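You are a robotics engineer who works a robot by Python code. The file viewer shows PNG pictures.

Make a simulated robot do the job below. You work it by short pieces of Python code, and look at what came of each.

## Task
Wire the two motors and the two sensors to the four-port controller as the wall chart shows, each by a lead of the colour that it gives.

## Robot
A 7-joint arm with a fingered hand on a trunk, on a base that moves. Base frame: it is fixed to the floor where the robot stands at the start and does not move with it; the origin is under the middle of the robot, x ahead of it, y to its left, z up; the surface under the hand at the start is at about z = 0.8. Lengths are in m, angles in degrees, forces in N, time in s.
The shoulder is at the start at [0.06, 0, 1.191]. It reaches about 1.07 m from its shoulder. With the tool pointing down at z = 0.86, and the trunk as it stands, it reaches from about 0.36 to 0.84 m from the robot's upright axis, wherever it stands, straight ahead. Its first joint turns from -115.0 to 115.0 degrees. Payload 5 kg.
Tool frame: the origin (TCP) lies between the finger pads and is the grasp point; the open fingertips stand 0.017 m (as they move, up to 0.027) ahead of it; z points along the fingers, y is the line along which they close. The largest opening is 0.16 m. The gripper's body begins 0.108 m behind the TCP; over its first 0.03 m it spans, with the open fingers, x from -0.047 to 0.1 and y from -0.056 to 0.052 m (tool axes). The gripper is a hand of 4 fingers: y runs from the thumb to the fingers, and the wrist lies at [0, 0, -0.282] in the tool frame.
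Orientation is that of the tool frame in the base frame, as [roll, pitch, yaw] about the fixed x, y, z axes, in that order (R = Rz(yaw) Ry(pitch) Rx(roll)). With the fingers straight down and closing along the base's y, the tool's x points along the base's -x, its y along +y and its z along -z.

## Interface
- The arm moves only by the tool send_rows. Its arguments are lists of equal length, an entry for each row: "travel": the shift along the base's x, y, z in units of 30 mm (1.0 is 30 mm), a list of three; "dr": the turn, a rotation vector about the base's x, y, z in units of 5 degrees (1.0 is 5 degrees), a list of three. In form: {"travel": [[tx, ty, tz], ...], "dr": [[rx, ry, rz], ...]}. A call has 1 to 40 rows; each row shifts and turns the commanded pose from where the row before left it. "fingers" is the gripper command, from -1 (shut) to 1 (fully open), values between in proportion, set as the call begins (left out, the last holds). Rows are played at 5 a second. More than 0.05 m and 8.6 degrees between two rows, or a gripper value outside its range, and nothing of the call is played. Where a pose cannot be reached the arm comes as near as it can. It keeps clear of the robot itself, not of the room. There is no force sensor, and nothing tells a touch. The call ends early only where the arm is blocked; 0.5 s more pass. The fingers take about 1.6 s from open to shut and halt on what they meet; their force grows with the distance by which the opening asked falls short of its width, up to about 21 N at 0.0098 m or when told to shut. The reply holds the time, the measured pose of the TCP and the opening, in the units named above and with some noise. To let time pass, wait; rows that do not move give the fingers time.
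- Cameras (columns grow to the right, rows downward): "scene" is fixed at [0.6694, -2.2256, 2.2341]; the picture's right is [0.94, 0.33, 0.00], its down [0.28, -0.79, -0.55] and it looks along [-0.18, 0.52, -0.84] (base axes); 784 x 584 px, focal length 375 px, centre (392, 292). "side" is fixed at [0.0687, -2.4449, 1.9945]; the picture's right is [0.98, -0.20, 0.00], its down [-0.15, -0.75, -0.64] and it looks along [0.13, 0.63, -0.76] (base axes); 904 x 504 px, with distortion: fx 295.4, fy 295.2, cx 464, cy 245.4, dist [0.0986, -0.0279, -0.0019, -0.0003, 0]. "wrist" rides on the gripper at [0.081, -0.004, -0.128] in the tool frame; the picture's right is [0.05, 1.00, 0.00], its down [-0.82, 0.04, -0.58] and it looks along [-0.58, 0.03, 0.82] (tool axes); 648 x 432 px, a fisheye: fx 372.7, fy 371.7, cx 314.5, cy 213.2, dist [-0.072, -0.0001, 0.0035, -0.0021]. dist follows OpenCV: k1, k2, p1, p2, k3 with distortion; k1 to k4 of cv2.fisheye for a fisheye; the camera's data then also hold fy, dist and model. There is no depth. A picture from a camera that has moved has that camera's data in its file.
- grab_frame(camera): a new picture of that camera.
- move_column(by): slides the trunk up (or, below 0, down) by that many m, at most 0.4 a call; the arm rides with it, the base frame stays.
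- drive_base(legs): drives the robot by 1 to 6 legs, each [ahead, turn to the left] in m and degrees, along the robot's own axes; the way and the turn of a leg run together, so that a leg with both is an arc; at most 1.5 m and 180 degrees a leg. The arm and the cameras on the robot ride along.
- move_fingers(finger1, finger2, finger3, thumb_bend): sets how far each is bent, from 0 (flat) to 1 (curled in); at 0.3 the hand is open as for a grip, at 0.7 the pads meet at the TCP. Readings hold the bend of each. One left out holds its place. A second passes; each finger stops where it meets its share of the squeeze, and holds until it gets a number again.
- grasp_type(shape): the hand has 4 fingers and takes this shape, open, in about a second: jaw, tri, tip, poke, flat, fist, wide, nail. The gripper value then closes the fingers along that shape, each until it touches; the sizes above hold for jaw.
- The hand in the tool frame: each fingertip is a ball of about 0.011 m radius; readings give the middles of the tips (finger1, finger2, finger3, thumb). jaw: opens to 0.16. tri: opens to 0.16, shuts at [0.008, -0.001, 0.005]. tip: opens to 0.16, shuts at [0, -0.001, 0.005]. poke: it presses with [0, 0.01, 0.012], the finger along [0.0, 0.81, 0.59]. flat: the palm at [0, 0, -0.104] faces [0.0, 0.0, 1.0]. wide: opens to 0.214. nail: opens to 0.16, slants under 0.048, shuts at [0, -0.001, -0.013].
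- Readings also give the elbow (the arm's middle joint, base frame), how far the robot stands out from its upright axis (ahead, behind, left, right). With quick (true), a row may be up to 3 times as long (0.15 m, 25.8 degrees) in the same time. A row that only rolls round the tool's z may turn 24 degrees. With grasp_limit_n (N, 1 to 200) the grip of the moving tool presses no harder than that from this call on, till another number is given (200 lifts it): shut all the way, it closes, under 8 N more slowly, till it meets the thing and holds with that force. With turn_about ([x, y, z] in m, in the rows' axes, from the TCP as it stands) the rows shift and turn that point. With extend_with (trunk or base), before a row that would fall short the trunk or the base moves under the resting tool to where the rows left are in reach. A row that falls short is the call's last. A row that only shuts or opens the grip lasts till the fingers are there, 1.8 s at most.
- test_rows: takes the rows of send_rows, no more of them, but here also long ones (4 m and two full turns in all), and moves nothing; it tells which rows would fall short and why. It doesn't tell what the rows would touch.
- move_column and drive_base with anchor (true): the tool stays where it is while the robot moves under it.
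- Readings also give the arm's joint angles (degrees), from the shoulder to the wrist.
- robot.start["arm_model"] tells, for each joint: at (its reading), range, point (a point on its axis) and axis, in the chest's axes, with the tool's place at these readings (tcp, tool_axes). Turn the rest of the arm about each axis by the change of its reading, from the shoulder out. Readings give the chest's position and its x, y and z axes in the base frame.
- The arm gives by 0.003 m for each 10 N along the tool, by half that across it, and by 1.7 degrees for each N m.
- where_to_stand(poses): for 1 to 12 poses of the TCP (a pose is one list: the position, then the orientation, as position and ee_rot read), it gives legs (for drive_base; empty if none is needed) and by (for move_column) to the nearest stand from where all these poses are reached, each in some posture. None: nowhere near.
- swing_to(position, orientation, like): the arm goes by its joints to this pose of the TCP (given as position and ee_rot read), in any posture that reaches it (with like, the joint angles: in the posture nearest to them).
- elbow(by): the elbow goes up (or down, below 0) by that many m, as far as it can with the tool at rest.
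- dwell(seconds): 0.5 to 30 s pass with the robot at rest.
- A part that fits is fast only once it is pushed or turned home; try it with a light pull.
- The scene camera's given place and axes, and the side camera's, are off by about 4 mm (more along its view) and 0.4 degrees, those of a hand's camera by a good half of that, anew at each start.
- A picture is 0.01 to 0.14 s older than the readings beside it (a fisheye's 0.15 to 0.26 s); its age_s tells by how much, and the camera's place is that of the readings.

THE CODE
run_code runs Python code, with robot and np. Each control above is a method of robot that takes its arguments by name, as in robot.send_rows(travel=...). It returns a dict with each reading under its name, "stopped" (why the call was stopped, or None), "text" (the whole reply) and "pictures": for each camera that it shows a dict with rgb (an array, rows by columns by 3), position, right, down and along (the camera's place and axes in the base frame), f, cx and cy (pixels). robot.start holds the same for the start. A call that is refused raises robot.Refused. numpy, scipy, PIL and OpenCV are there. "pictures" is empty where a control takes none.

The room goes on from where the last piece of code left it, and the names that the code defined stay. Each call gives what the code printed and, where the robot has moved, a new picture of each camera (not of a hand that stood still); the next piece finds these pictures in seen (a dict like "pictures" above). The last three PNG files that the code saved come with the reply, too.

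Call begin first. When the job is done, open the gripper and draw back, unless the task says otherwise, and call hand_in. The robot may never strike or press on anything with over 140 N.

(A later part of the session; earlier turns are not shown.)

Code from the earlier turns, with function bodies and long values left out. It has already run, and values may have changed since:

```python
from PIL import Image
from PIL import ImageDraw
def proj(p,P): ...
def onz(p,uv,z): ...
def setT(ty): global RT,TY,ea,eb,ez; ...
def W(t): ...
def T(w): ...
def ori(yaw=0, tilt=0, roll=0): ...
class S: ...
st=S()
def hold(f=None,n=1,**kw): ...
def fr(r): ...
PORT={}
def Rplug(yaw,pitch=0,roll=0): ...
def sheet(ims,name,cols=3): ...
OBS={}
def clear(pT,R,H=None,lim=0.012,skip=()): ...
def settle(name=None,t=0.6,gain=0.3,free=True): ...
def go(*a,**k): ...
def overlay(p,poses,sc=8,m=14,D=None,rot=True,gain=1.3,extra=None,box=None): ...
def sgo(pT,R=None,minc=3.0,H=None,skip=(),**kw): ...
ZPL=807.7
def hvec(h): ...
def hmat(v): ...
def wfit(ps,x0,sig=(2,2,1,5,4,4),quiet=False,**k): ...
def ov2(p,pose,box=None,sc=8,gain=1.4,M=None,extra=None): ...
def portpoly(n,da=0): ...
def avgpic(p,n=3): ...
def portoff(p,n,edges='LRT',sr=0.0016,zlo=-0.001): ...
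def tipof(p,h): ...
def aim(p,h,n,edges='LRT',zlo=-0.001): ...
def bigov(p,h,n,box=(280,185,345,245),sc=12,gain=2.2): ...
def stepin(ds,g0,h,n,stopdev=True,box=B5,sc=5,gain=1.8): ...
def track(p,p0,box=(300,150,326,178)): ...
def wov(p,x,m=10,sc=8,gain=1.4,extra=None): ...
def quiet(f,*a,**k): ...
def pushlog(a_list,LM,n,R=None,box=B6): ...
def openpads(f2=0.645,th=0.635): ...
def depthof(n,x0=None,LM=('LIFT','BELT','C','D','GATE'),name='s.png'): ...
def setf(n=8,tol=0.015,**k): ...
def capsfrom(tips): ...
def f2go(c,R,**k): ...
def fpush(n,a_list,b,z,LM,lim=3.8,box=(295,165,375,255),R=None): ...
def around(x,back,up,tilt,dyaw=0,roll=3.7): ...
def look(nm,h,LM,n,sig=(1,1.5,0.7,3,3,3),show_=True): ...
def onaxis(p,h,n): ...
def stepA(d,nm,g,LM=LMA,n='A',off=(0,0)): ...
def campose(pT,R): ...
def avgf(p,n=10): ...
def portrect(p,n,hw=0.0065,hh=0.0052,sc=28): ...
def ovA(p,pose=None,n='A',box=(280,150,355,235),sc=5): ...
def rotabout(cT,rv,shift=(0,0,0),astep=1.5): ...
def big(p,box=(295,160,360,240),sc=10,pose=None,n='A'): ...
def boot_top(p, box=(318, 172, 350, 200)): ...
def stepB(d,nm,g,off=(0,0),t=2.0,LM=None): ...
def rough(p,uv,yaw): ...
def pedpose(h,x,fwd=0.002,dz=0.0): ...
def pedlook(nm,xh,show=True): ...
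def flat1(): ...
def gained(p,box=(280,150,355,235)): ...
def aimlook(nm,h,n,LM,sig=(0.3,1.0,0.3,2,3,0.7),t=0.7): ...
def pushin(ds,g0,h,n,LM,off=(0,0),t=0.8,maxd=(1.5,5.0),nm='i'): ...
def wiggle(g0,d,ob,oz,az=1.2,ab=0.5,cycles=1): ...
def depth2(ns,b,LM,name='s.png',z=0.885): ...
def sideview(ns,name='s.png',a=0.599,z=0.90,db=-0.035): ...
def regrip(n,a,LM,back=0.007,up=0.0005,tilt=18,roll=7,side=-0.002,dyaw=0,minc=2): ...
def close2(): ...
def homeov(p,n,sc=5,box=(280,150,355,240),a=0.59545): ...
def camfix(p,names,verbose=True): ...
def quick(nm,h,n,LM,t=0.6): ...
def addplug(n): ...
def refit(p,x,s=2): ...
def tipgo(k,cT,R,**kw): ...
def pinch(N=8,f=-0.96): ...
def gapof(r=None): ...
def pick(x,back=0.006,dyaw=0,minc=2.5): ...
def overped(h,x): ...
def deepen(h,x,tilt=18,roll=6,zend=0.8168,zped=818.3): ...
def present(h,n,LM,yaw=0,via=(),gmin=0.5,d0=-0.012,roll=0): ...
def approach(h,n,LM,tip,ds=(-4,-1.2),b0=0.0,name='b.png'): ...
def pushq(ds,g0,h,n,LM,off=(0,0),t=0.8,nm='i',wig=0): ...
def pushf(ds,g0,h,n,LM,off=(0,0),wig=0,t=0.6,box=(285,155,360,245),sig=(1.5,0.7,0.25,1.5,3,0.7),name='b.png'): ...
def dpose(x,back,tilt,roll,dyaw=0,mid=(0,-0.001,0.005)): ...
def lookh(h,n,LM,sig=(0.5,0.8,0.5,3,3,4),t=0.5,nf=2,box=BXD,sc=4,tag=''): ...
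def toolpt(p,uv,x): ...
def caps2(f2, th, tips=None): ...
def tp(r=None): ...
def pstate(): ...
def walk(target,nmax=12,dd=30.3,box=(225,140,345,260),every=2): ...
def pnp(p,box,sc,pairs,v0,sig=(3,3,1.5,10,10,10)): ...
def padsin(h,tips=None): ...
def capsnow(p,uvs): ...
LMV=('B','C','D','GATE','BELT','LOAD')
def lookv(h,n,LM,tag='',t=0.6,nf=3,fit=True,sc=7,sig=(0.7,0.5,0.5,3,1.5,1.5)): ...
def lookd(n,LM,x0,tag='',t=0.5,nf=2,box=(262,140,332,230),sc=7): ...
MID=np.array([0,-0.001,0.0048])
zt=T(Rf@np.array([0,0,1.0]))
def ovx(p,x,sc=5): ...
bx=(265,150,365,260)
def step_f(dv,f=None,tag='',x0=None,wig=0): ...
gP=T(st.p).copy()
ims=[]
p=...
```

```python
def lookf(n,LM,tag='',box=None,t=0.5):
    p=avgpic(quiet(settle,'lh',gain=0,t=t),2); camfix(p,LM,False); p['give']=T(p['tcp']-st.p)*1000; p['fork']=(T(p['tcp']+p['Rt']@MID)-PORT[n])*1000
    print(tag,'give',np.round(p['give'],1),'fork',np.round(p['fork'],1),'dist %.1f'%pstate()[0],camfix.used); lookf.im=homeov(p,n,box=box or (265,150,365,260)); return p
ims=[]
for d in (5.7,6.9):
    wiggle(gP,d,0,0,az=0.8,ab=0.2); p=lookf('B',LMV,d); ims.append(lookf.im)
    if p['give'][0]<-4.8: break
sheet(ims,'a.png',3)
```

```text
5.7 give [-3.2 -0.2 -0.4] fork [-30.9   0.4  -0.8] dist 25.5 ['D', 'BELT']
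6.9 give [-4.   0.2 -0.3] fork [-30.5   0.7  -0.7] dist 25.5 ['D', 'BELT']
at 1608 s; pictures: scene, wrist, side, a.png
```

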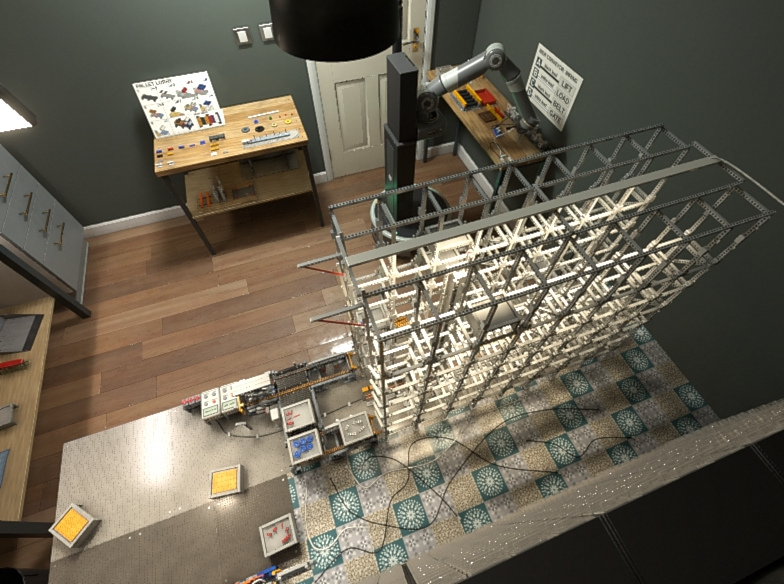

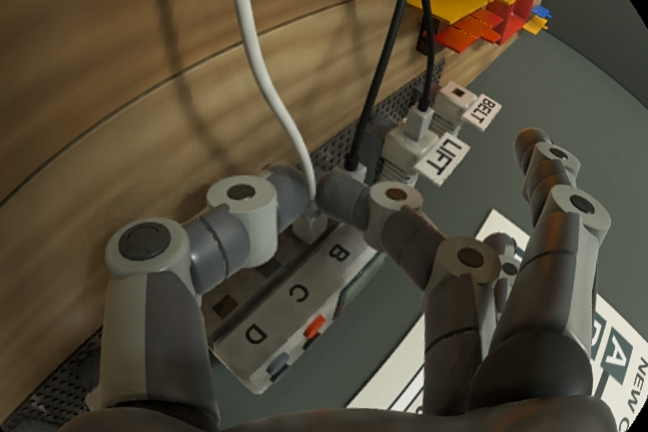

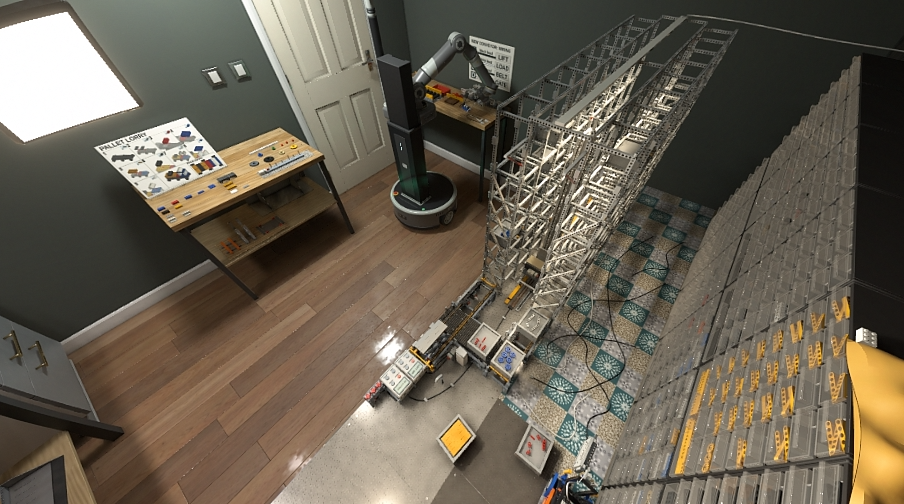

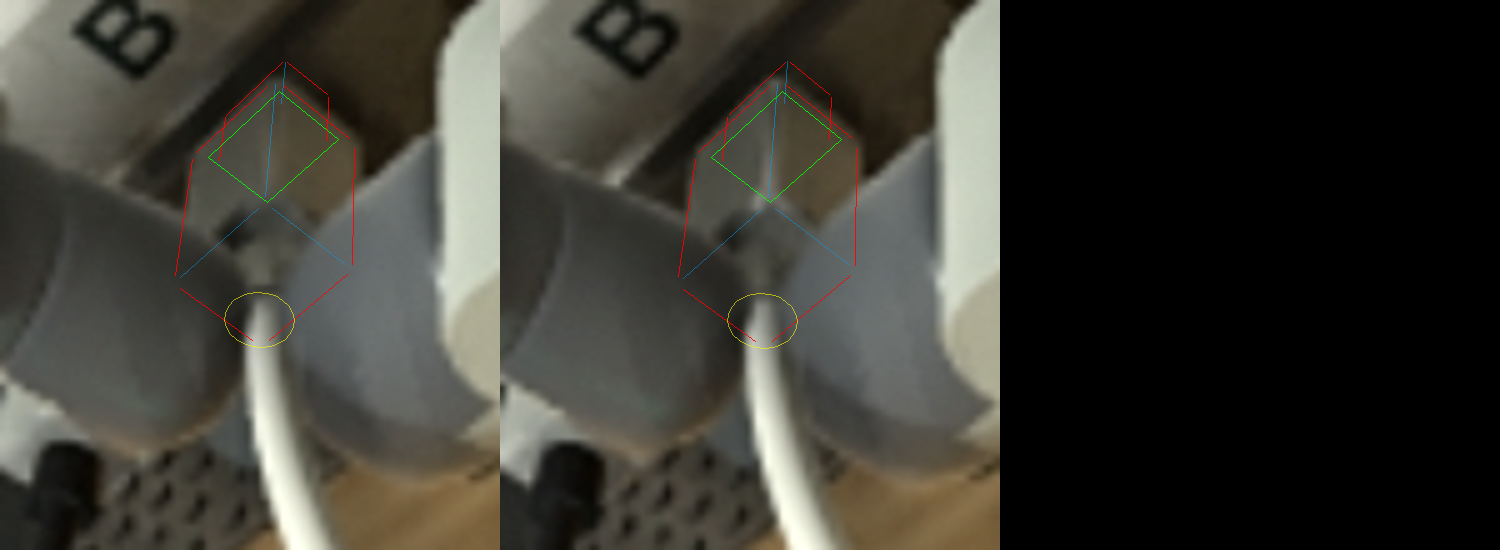

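```python
go(gP+np.array([7.9,0,0.3])/1000,step=0.001); p=lookf('B',LMV,7.9); ims=[lookf.im]
go(gP+np.array([4.0,0,0.3])/1000,step=0.001); p=lookf('B',LMV,4.0); ims.append(lookf.im)
r=hold(-0.74,3); fr(r)
st.last=robot.move_fingers(finger1=0,finger3=0); flat1()
sgo(T(st.p)-zt*0.014,step=0.004,minc=1); p=lookf('B',LMV,'off'); ims.append(lookf.im)
sheet(ims,'b.png',3)
```

```text
7.9 give [-4.7  0.1 -0.1] fork [-30.2   0.6  -0.2] dist 25.5 ['D', 'BELT']
4.0 give [-1.5  0.3 -0.2] fork [-30.9   0.8  -0.4] dist 25.5 ['D', 'BELT']
w 0.0216 bend [0.01, 0.65, 0.02, 0.64] tips [[0.0299, 0.1248, -0.0152], [0.0002, 0.0207, 0.0064], [-0.0299, 0.124, -0.015], [-0.001, -0.0226, 0.0041]] None
w 0.1396 bend [0.0, 0.65, 0.01, 0.64] tips [[0.0295, 0.1268, -0.0158], [0.0002, 0.0207, 0.0064], [-0.0295, 0.1257, -0.0159], [-0.001, -0.0226, 0.0041]] None
clear {'th/table': 5.8, 'f2/plA': 2.4, 'f2/btA': 4.4}
off give [-0.4 -0.   0.9] fork [-34.5  -9.4   9.4] dist 43.4 ['C', 'D', 'BELT']
at 1615 s; pictures: scene, wrist, side, b.png
```

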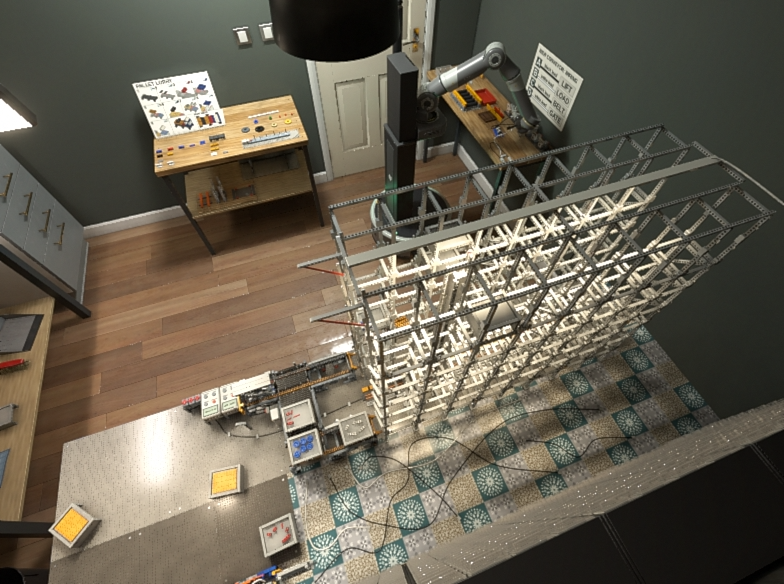

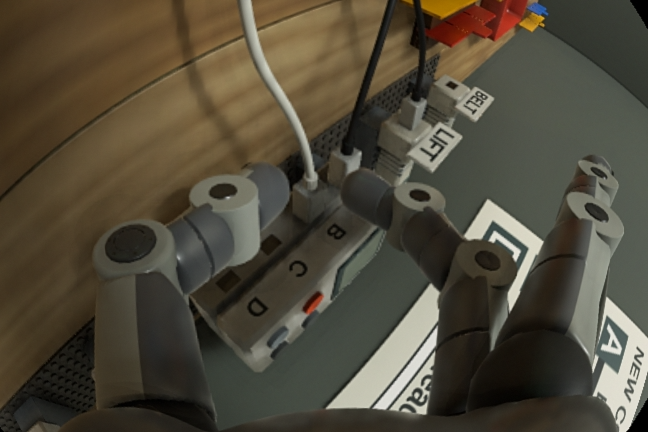

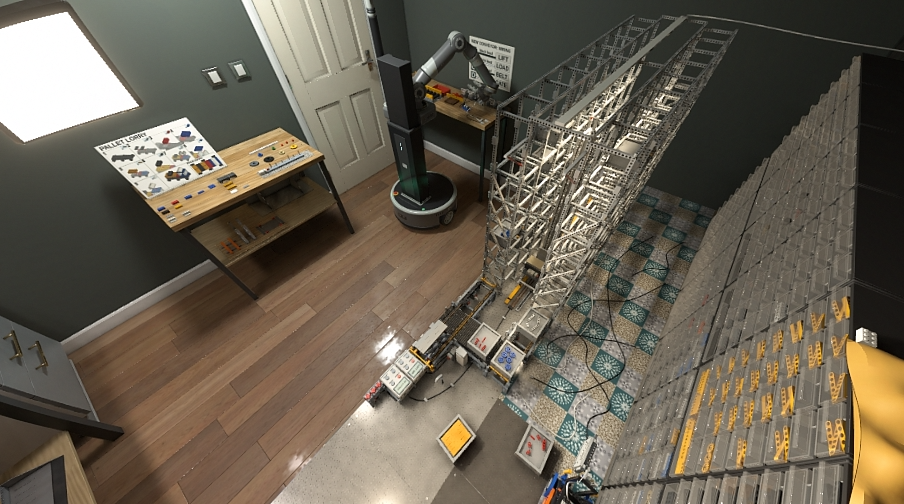

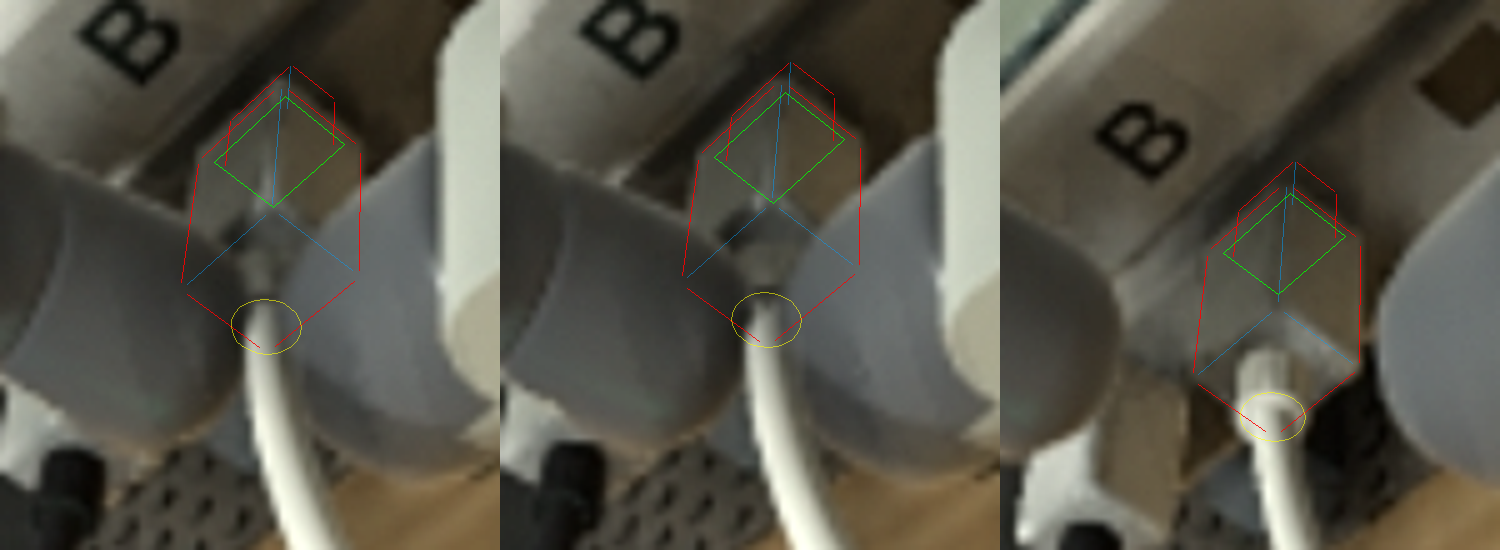

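```python
addplug('B')
sgo(T(st.p)-zt*0.02+[-0.005,0,0.01],step=0.01,minc=2)
sgo([0.55,-0.44,0.94],ori(0,0,0),step=0.02,astep=6,minc=4)
sideview(['B','A'],'s.png')
```

```text
clear {'th/buttons': 7.9}
clear {'th/buttons': 7.9}
at 1624 s; pictures: scene, wrist, side, s.png
```

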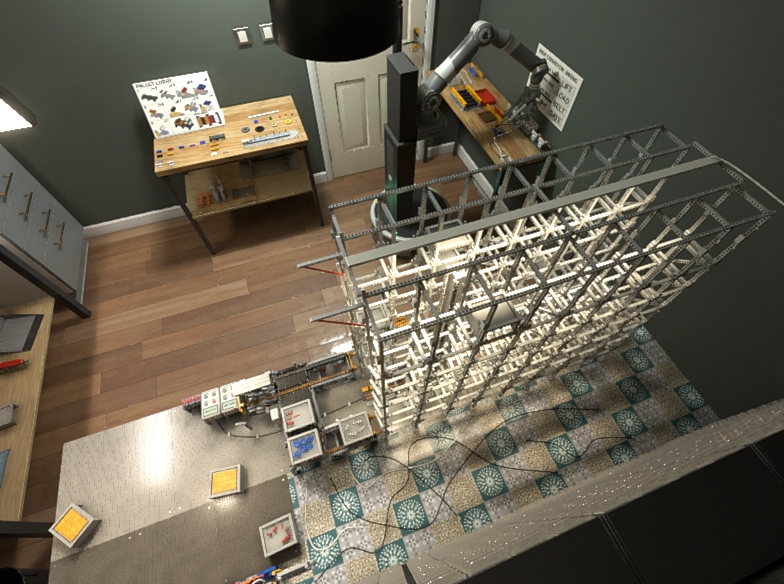

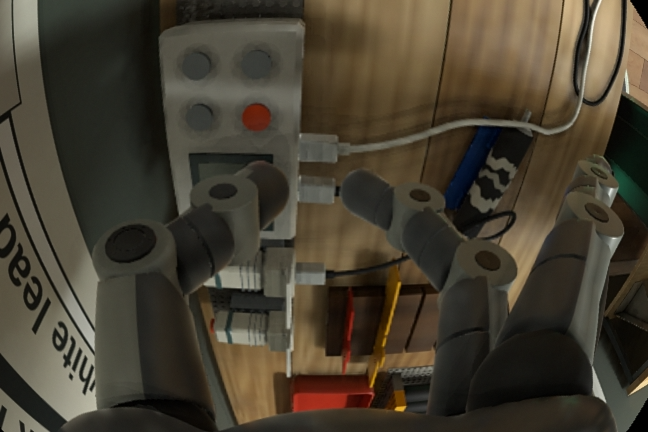

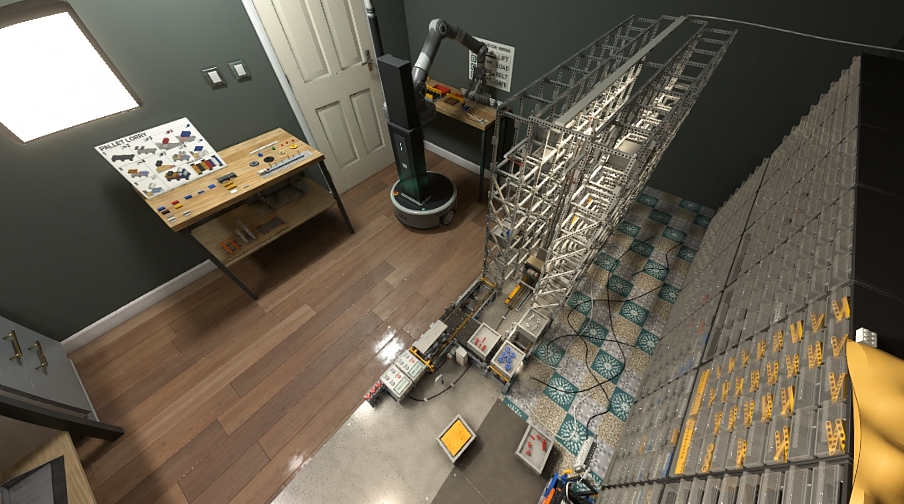

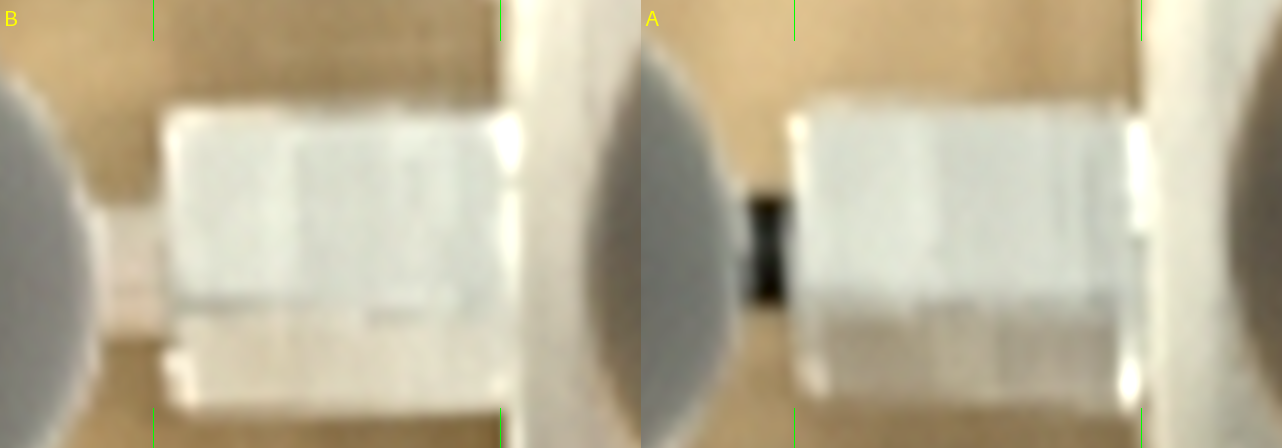

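```python
sgo([0.56,-0.45,0.95],step=0.02,minc=3)
sgo([0.44,-0.58,0.93],ori(0,0,0),step=0.02,astep=7,minc=5)
p=avgpic(settle('ov1',t=0.8),3); pov=p
im=Image.fromarray(gained(p)['rgb'].astype(np.uint8)).rotate(180).resize((1296,864),Image.LANCZOS); im.save('a.png')
```

```text
ov1 T [ 0.4398 -0.5801  0.9305] dev [-0.4 -0.2  1.1] rot [ 0.  0. -0.] f2 [0.0002, 0.0207, 0.0064] th [-0.001, -0.0226, 0.0041] J [-4, 32, -45, 103, -135, -66, 57]
(p, ar, br, res, name, z=0.8, grid=0.05)
at 1630 s; pictures: scene, wrist, side, a.png
```

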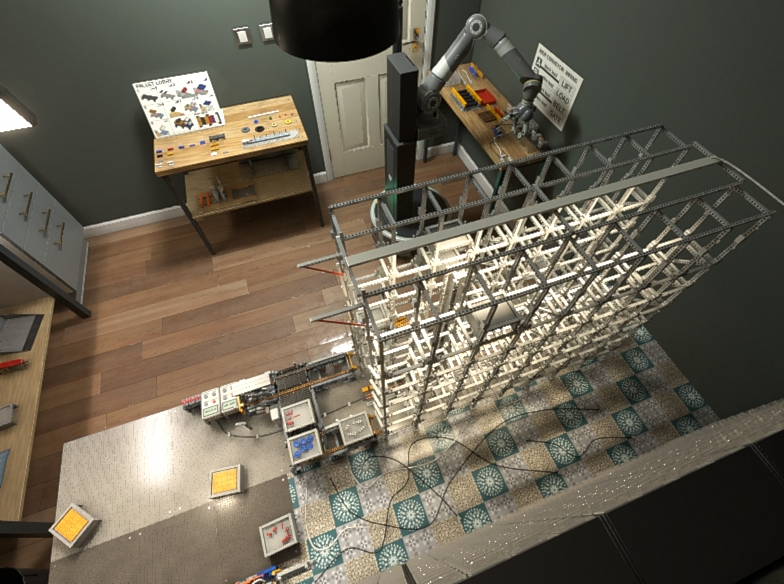

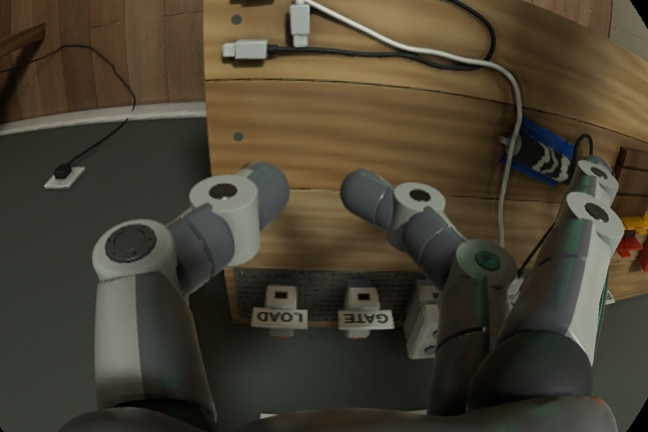

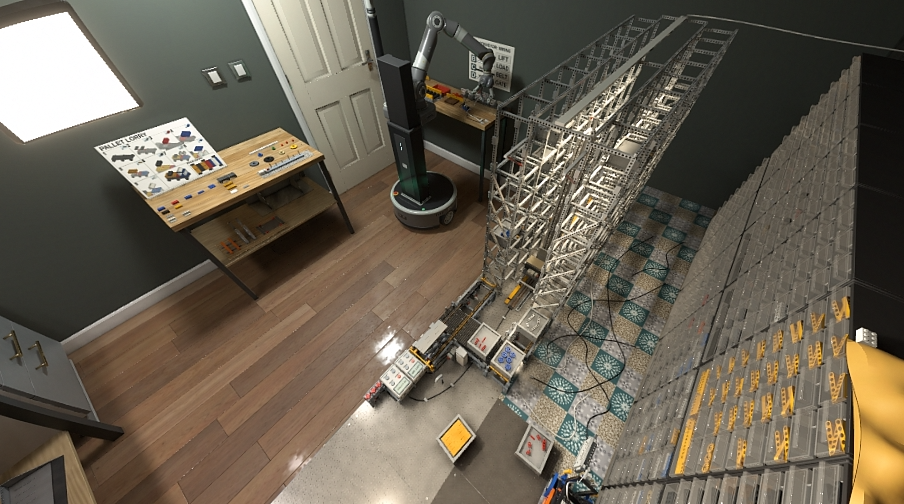

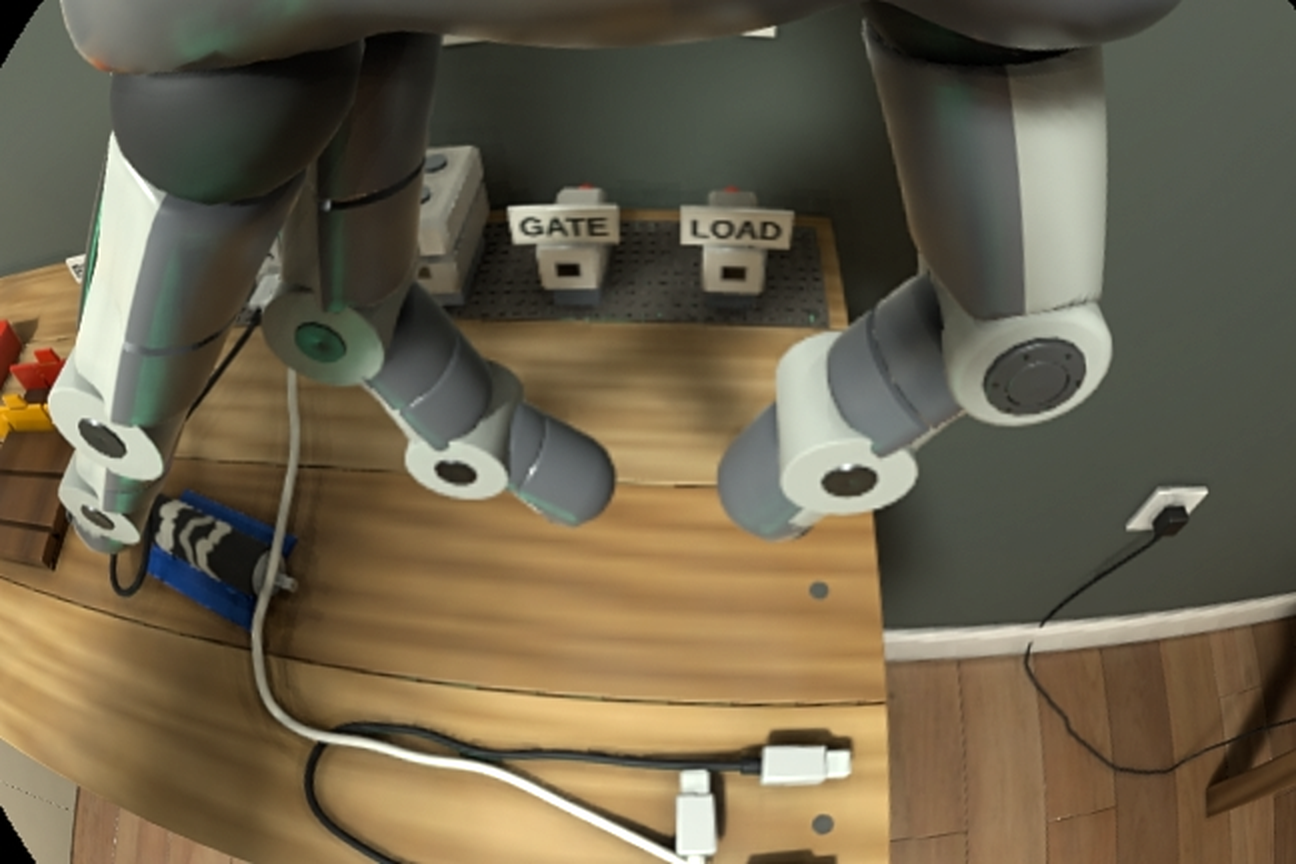

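```python
def boxov(p,names,im=None):
    im=im or Image.fromarray(gained(p)['rgb'].astype(np.uint8)).resize((1296,864),Image.LANCZOS); d=ImageDraw.Draw(im)
    for n in names:
        c,hh_,Rb=OBS[n]
        for zz in (1,):
            P=np.array([c+Rb@(hh_*[sx,sy,zz]) for sx,sy in ((1,1),(1,-1),(-1,-1),(-1,1),(1,1))]); P=np.concatenate([np.linspace(P[i],P[i+1],8) for i in range(4)])
            uv=(proj(p,P@RT.T)+0.5)*2; d.line([tuple(u) for u in uv],fill=(255,0,0),width=1)
    return im
boxov(pov,['cradle','axle','pallet']).crop((900,100,1296,500)).rotate(180).resize((792,800)).save('b.png')
r=robot.grasp_type(shape='tip'); st.last=r; r=hold(-0.70,3,grasp_limit_n=200); fr(r)
sgo([0.385,-0.597,0.875],ori(0,0,0),step=0.02,minc=5)
p=avgpic(settle('ov2',t=0.8),3); pov2=p
Image.fromarray(gained(p)['rgb'].astype(np.uint8)).crop((170,0,470,220)).resize((1200,880),Image.LANCZOS).save('a.png')
```

```text
w 0.0251 bend [0.01, 0.64, 0.03, 0.64] tips [[0.0305, 0.1249, -0.0148], [-0.0002, 0.0219, 0.0058], [-0.0298, 0.1221, -0.0124], [0.0011, -0.0245, 0.004]] None
ov2 T [ 0.3854 -0.5968  0.8746] dev [ 0.8  0.3 -0.8] rot [ 0.  0. -0.] f2 [-0.0002, 0.0219, 0.0058] th [0.0011, -0.0245, 0.004] J [0, 33, -45, 112, -134, -55, 44]
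at 1636 s; pictures: scene, wrist, side, b.png, a.png
```

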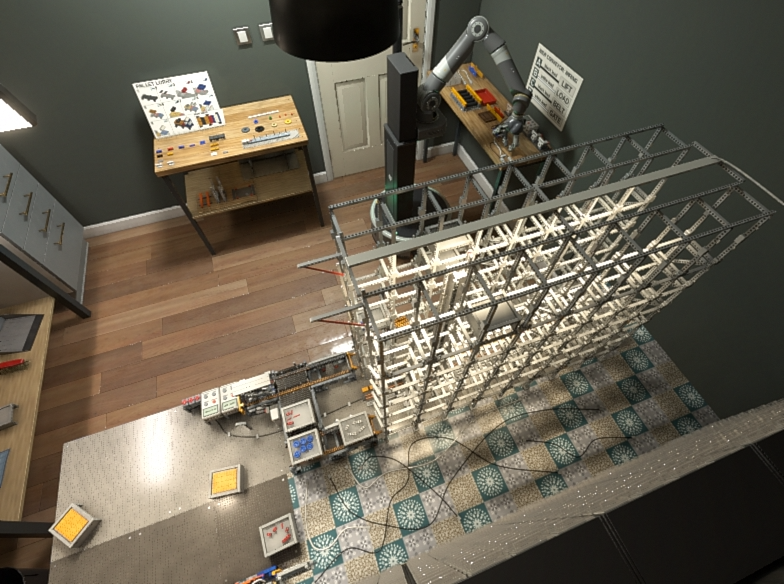

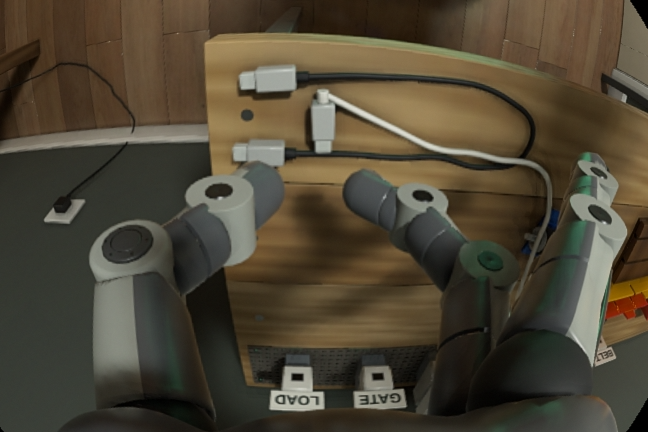

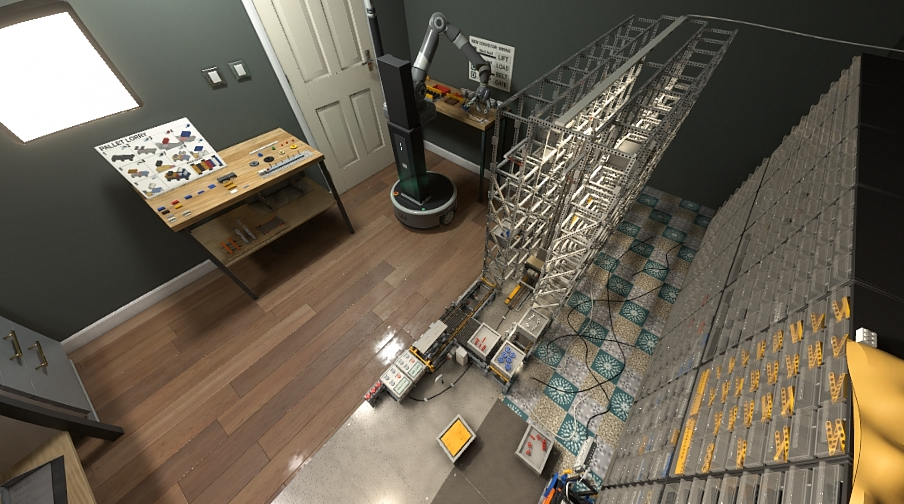

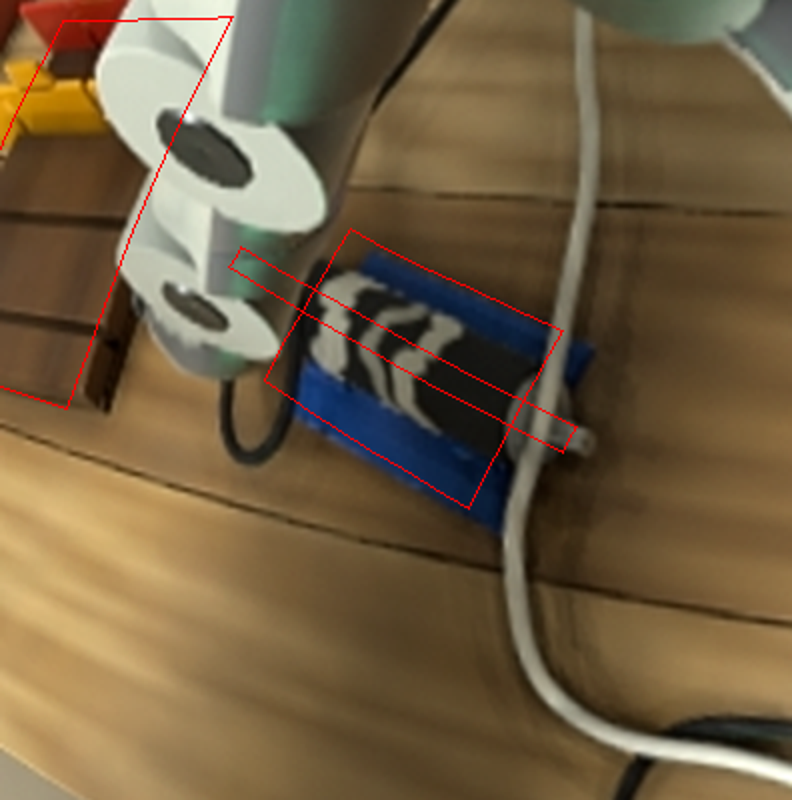

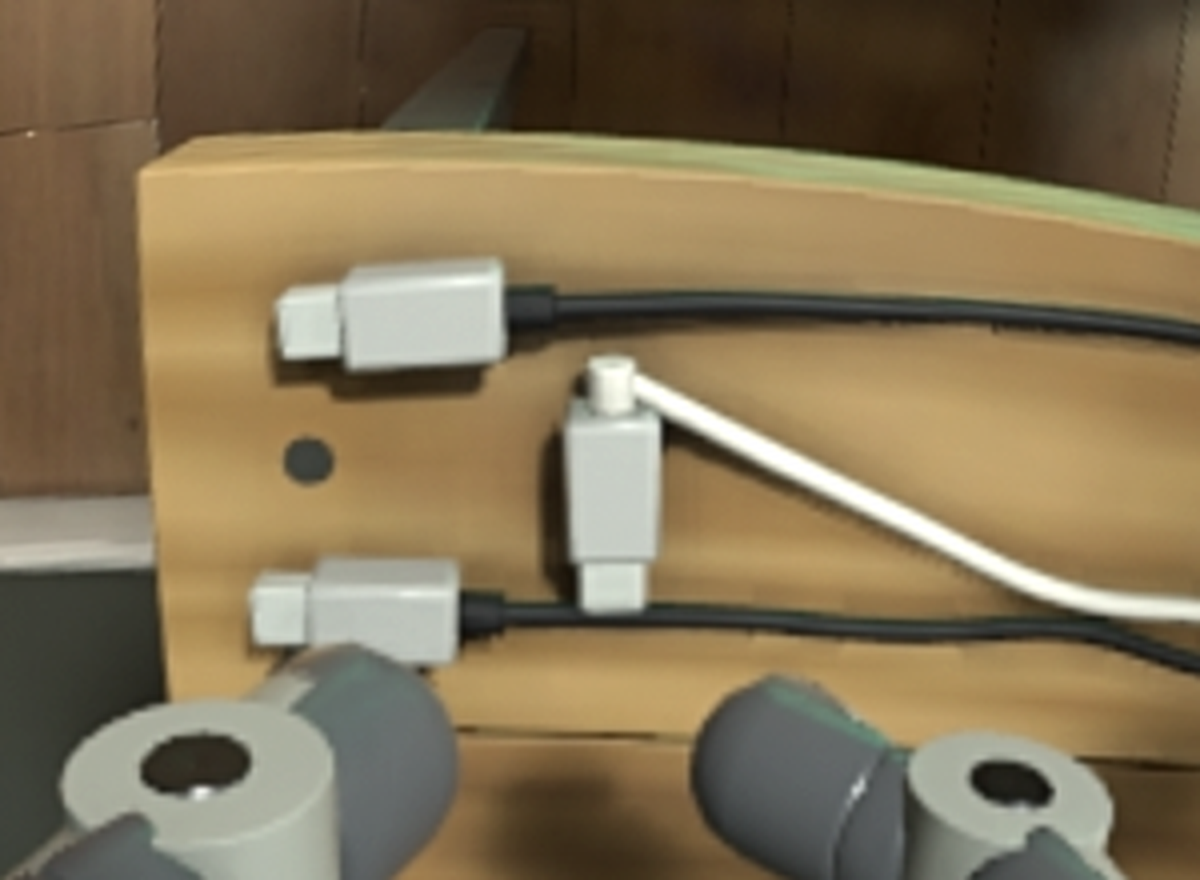

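```python
xW=rough(p,(323.3,122),0); xK1=refit(p,[399.2,-624.8,ZPL,-91]); xK2=rough(p,(276,79),-87)
print(np.round(xW,1),np.round(xK1,1),np.round(xK2,1))
for uv in ((329,95),(350,107),(380,124),(420,145),(470,152)): print(np.round(T(onz(p,np.array(uv,float),0.8045))*1000,1))
for uv in ((330,76),(360,76)): print('K2 cable',np.round(T(onz(p,np.array(uv,float),0.8045))*1000,1))
sheet([overlay(gained(p),[(W(x[:3]/1000),Rplug(*x[3:])) for x in (xW,xK1,xK2)],sc=6,box=(220,50,400,190),gain=1.0)],'a.png',1)
```

```text
fit [ 377.18 -592.14  807.7     3.68    0.     -0.  ] sd [0.17 0.05 0.05 0.29 0.05 0.05] n 29 med 0.35
fit [ 398.92 -624.69  807.7   -88.84    0.      0.  ] sd [0.1  0.1  0.05 0.55 0.05 0.05] n 15 med 0.03
fit [ 353.06 -619.29  807.7   -84.68    0.      0.  ] sd [0.07 0.1  0.05 0.4  0.05 0.05] n 22 med 0.17
[ 377.2 -592.1  807.7    3.7    0.    -0. ] [ 398.9 -624.7  807.7  -88.8    0.     0. ] [ 353.1 -619.3  807.7  -84.7    0.     0. ]
[ 362.9 -589.5  804.5]
[ 369.4 -577.2  804.5]
[ 378.5 -558.7  804.5]
[ 389.9 -531.9  804.5]
[ 391.1 -496.6  804.5]
K2 cable [ 351.6 -589.7  804.5]
K2 cable [ 350.3 -573.3  804.5]
at 1636 s; pictures: a.png
```

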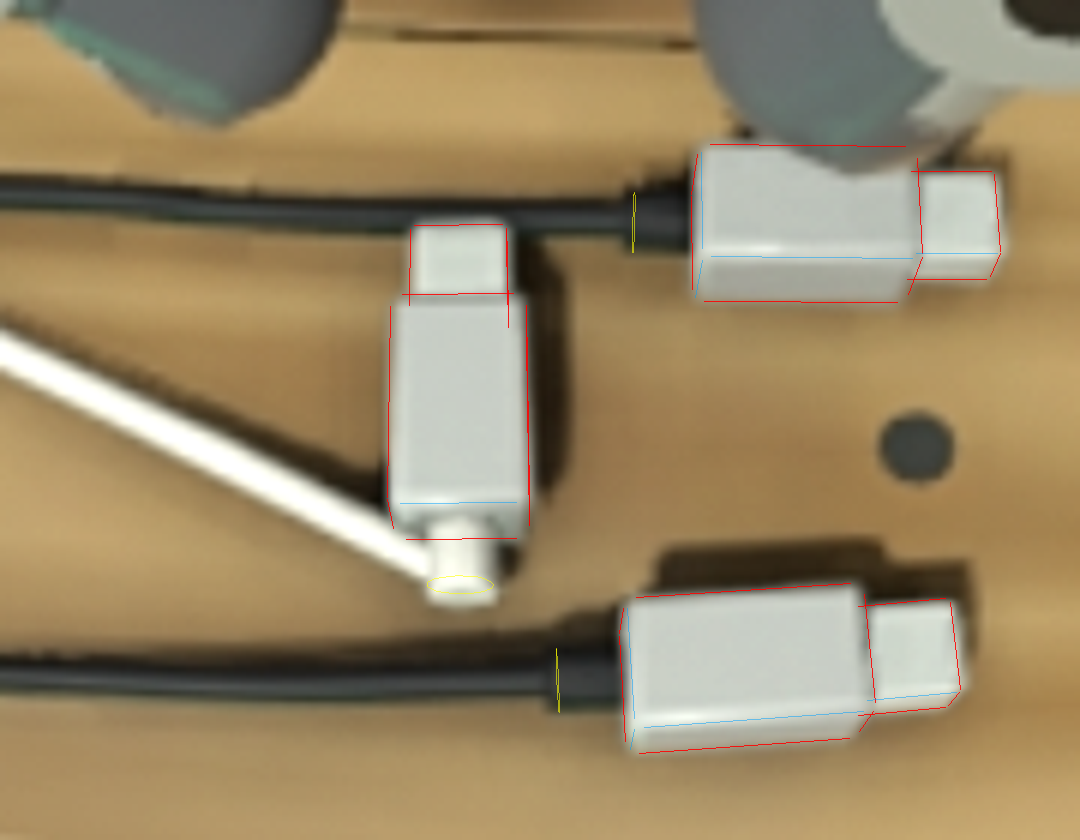

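```python
h=pick(xW,back=0.0005,dyaw=-10)
```

```text
hov T [ 0.377  -0.5908  0.8332] dev [0.7 0.7 1.4] rot [0.2 0.1 0.3] f2 [-0.0002, 0.0219, 0.0058] th [0.0011, -0.0245, 0.004] J [1, 36, -42, 115, -131, -50, 45]
fit [ 377.65 -592.75  807.7     3.73   -0.     -0.  ] sd [0.13 0.04 0.05 0.26 0.05 0.05] n 26 med 0.3
clear {'f2/table': 4.5, 'th/table': 4.3}
clear {'f2/table': -0.5, 'th/table': -0.7}
dn T [ 0.3767 -0.5919  0.8192] dev [-0.8 -0.3  1.8] rot [0.4 0.2 0.2] f2 [-0.0002, 0.0219, 0.0058] th [0.0011, -0.0245, 0.004] J [2, 38, -41, 115, -129, -48, 43]
fit [ 377.06 -593.09  807.69    4.62   -0.     -0.01] sd [0.14 0.05 0.05 0.27 0.05 0.05] n 21 med 0.31
before [-0.6 -1.2 11.5  0.1 10.7 -0.4]
w 0.0142 bend [0.13, 0.67, 0.13, 0.68] tips [[0.0303, 0.1119, -0.0038], [-0.0003, 0.0167, 0.0051], [-0.0298, 0.1123, -0.0042], [0.0004, -0.0148, 0.0031]] None
w 0.1186 bend [0.09, 0.67, 0.09, 0.68] tips [[0.03, 0.1143, -0.0063], [-0.0003, 0.0167, 0.0051], [-0.0303, 0.1144, -0.0067], [0.0004, -0.0148, 0.0031]] None
clear {'f2/table': 0.2, 'th/table': 0.2}
LOST?
gaps [np.float64(-2.1)] [-0.0006  0.0096  0.003 ] [ 0.0004 -0.0123  0.0019]
hand xyz,pitch,yaw,roll [-2.28  1.39 10.91  2.9   1.82 -0.08] sd [0.3  0.1  0.38 1.21 0.38 1.68] n 13 med 0.21
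at 1651 s; pictures: scene, wrist, side, a.png
```

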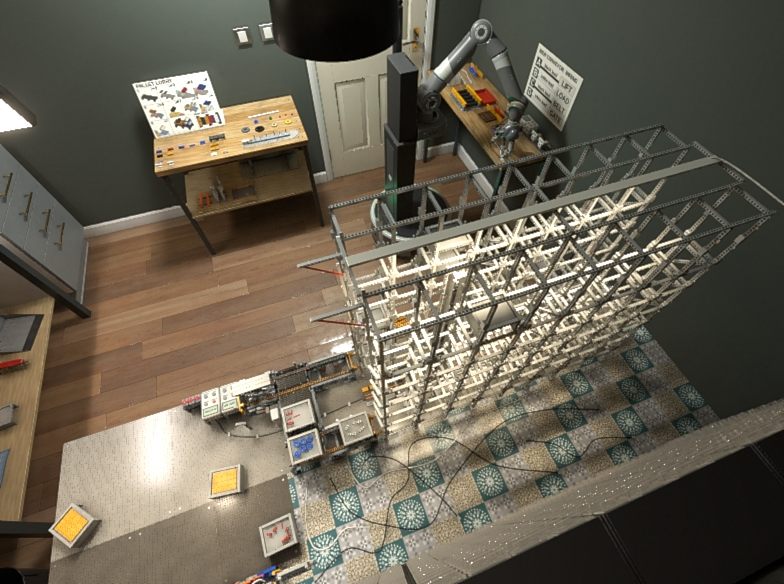

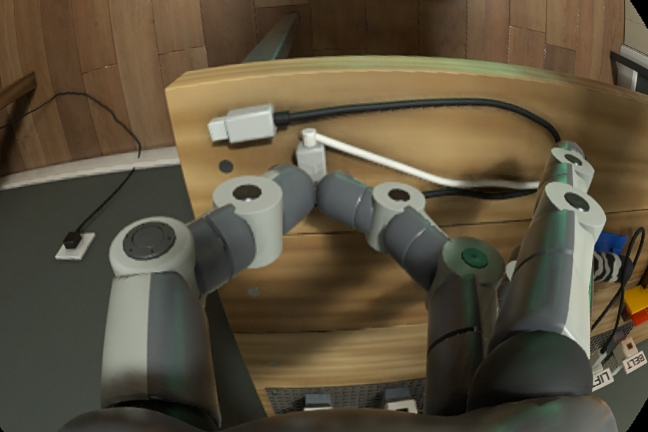

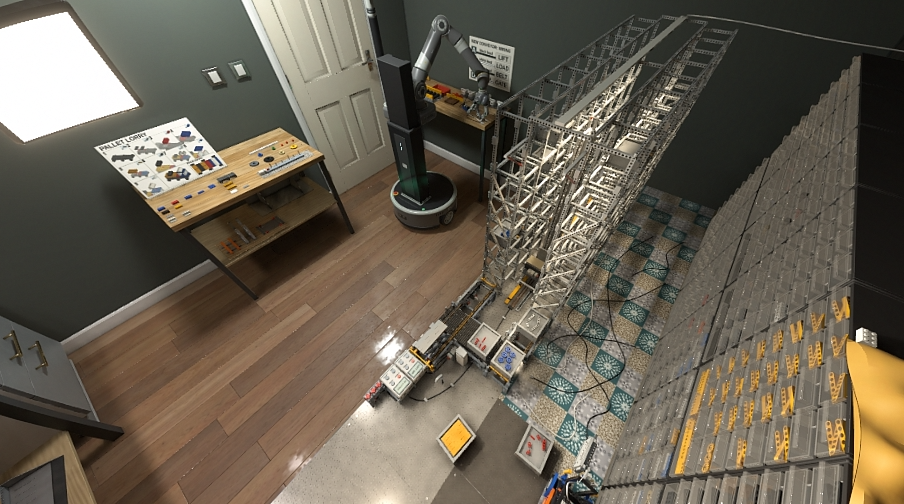

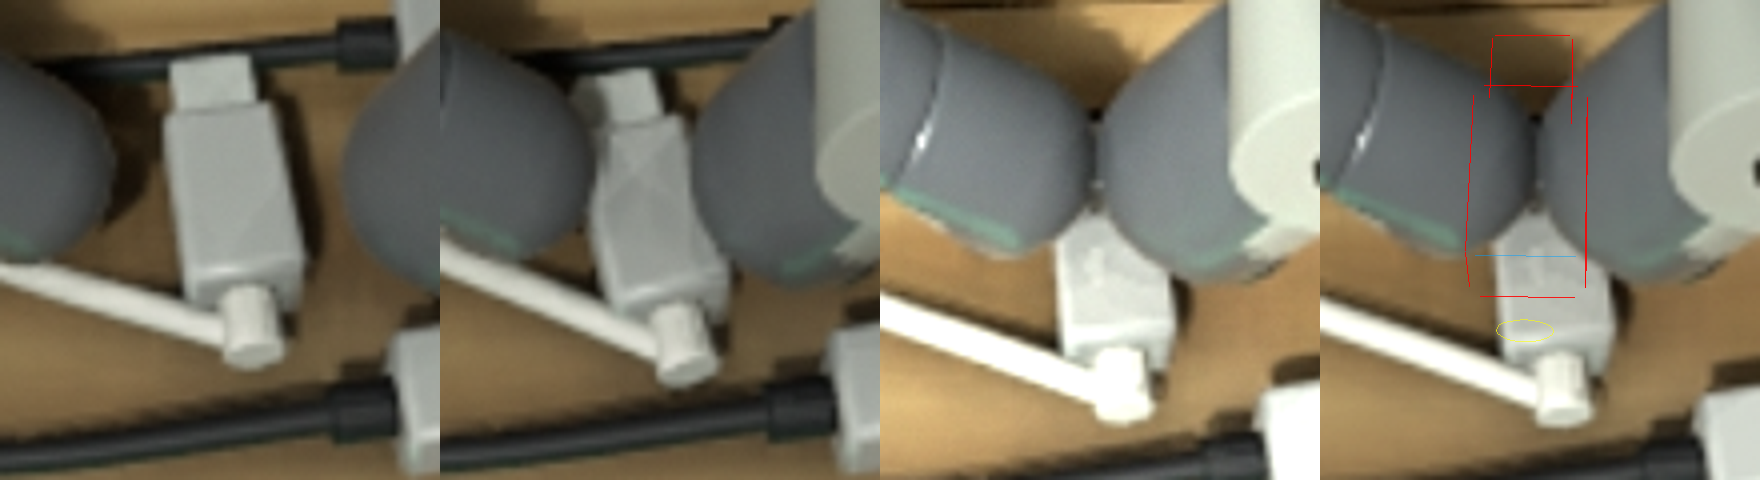

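```python
hold(-0.70,3,grasp_limit_n=200)
sgo(T(st.p)+[0,0,0.008],ori(0,0,0),step=0.008,minc=2)
p=avgpic(settle('r',t=0.8),3)
xW=refit(p,[375.5,-594,ZPL,4],s=3)
sheet([overlay(gained(p),[(W(x[:3]/1000),Rplug(*x[3:])) for x in (xW,xK1,xK2)],sc=5,box=(220,70,420,220),gain=1.0)],'b.png',1)
```

```text
r T [ 0.3769 -0.5919  0.8423] dev [-0.9 -0.7  0.2] rot [-0.4  0.  -0.2] f2 [0.0001, 0.0218, 0.0058] th [-0.0002, -0.0249, 0.0039] J [1, 35, -42, 115, -132, -50, 40]
fit [ 377.37 -591.86  807.7     2.3    -0.     -0.  ] sd [0.13 0.04 0.05 0.24 0.05 0.05] n 32 med 0.39
at 1654 s; pictures: scene, wrist, side, b.png
```

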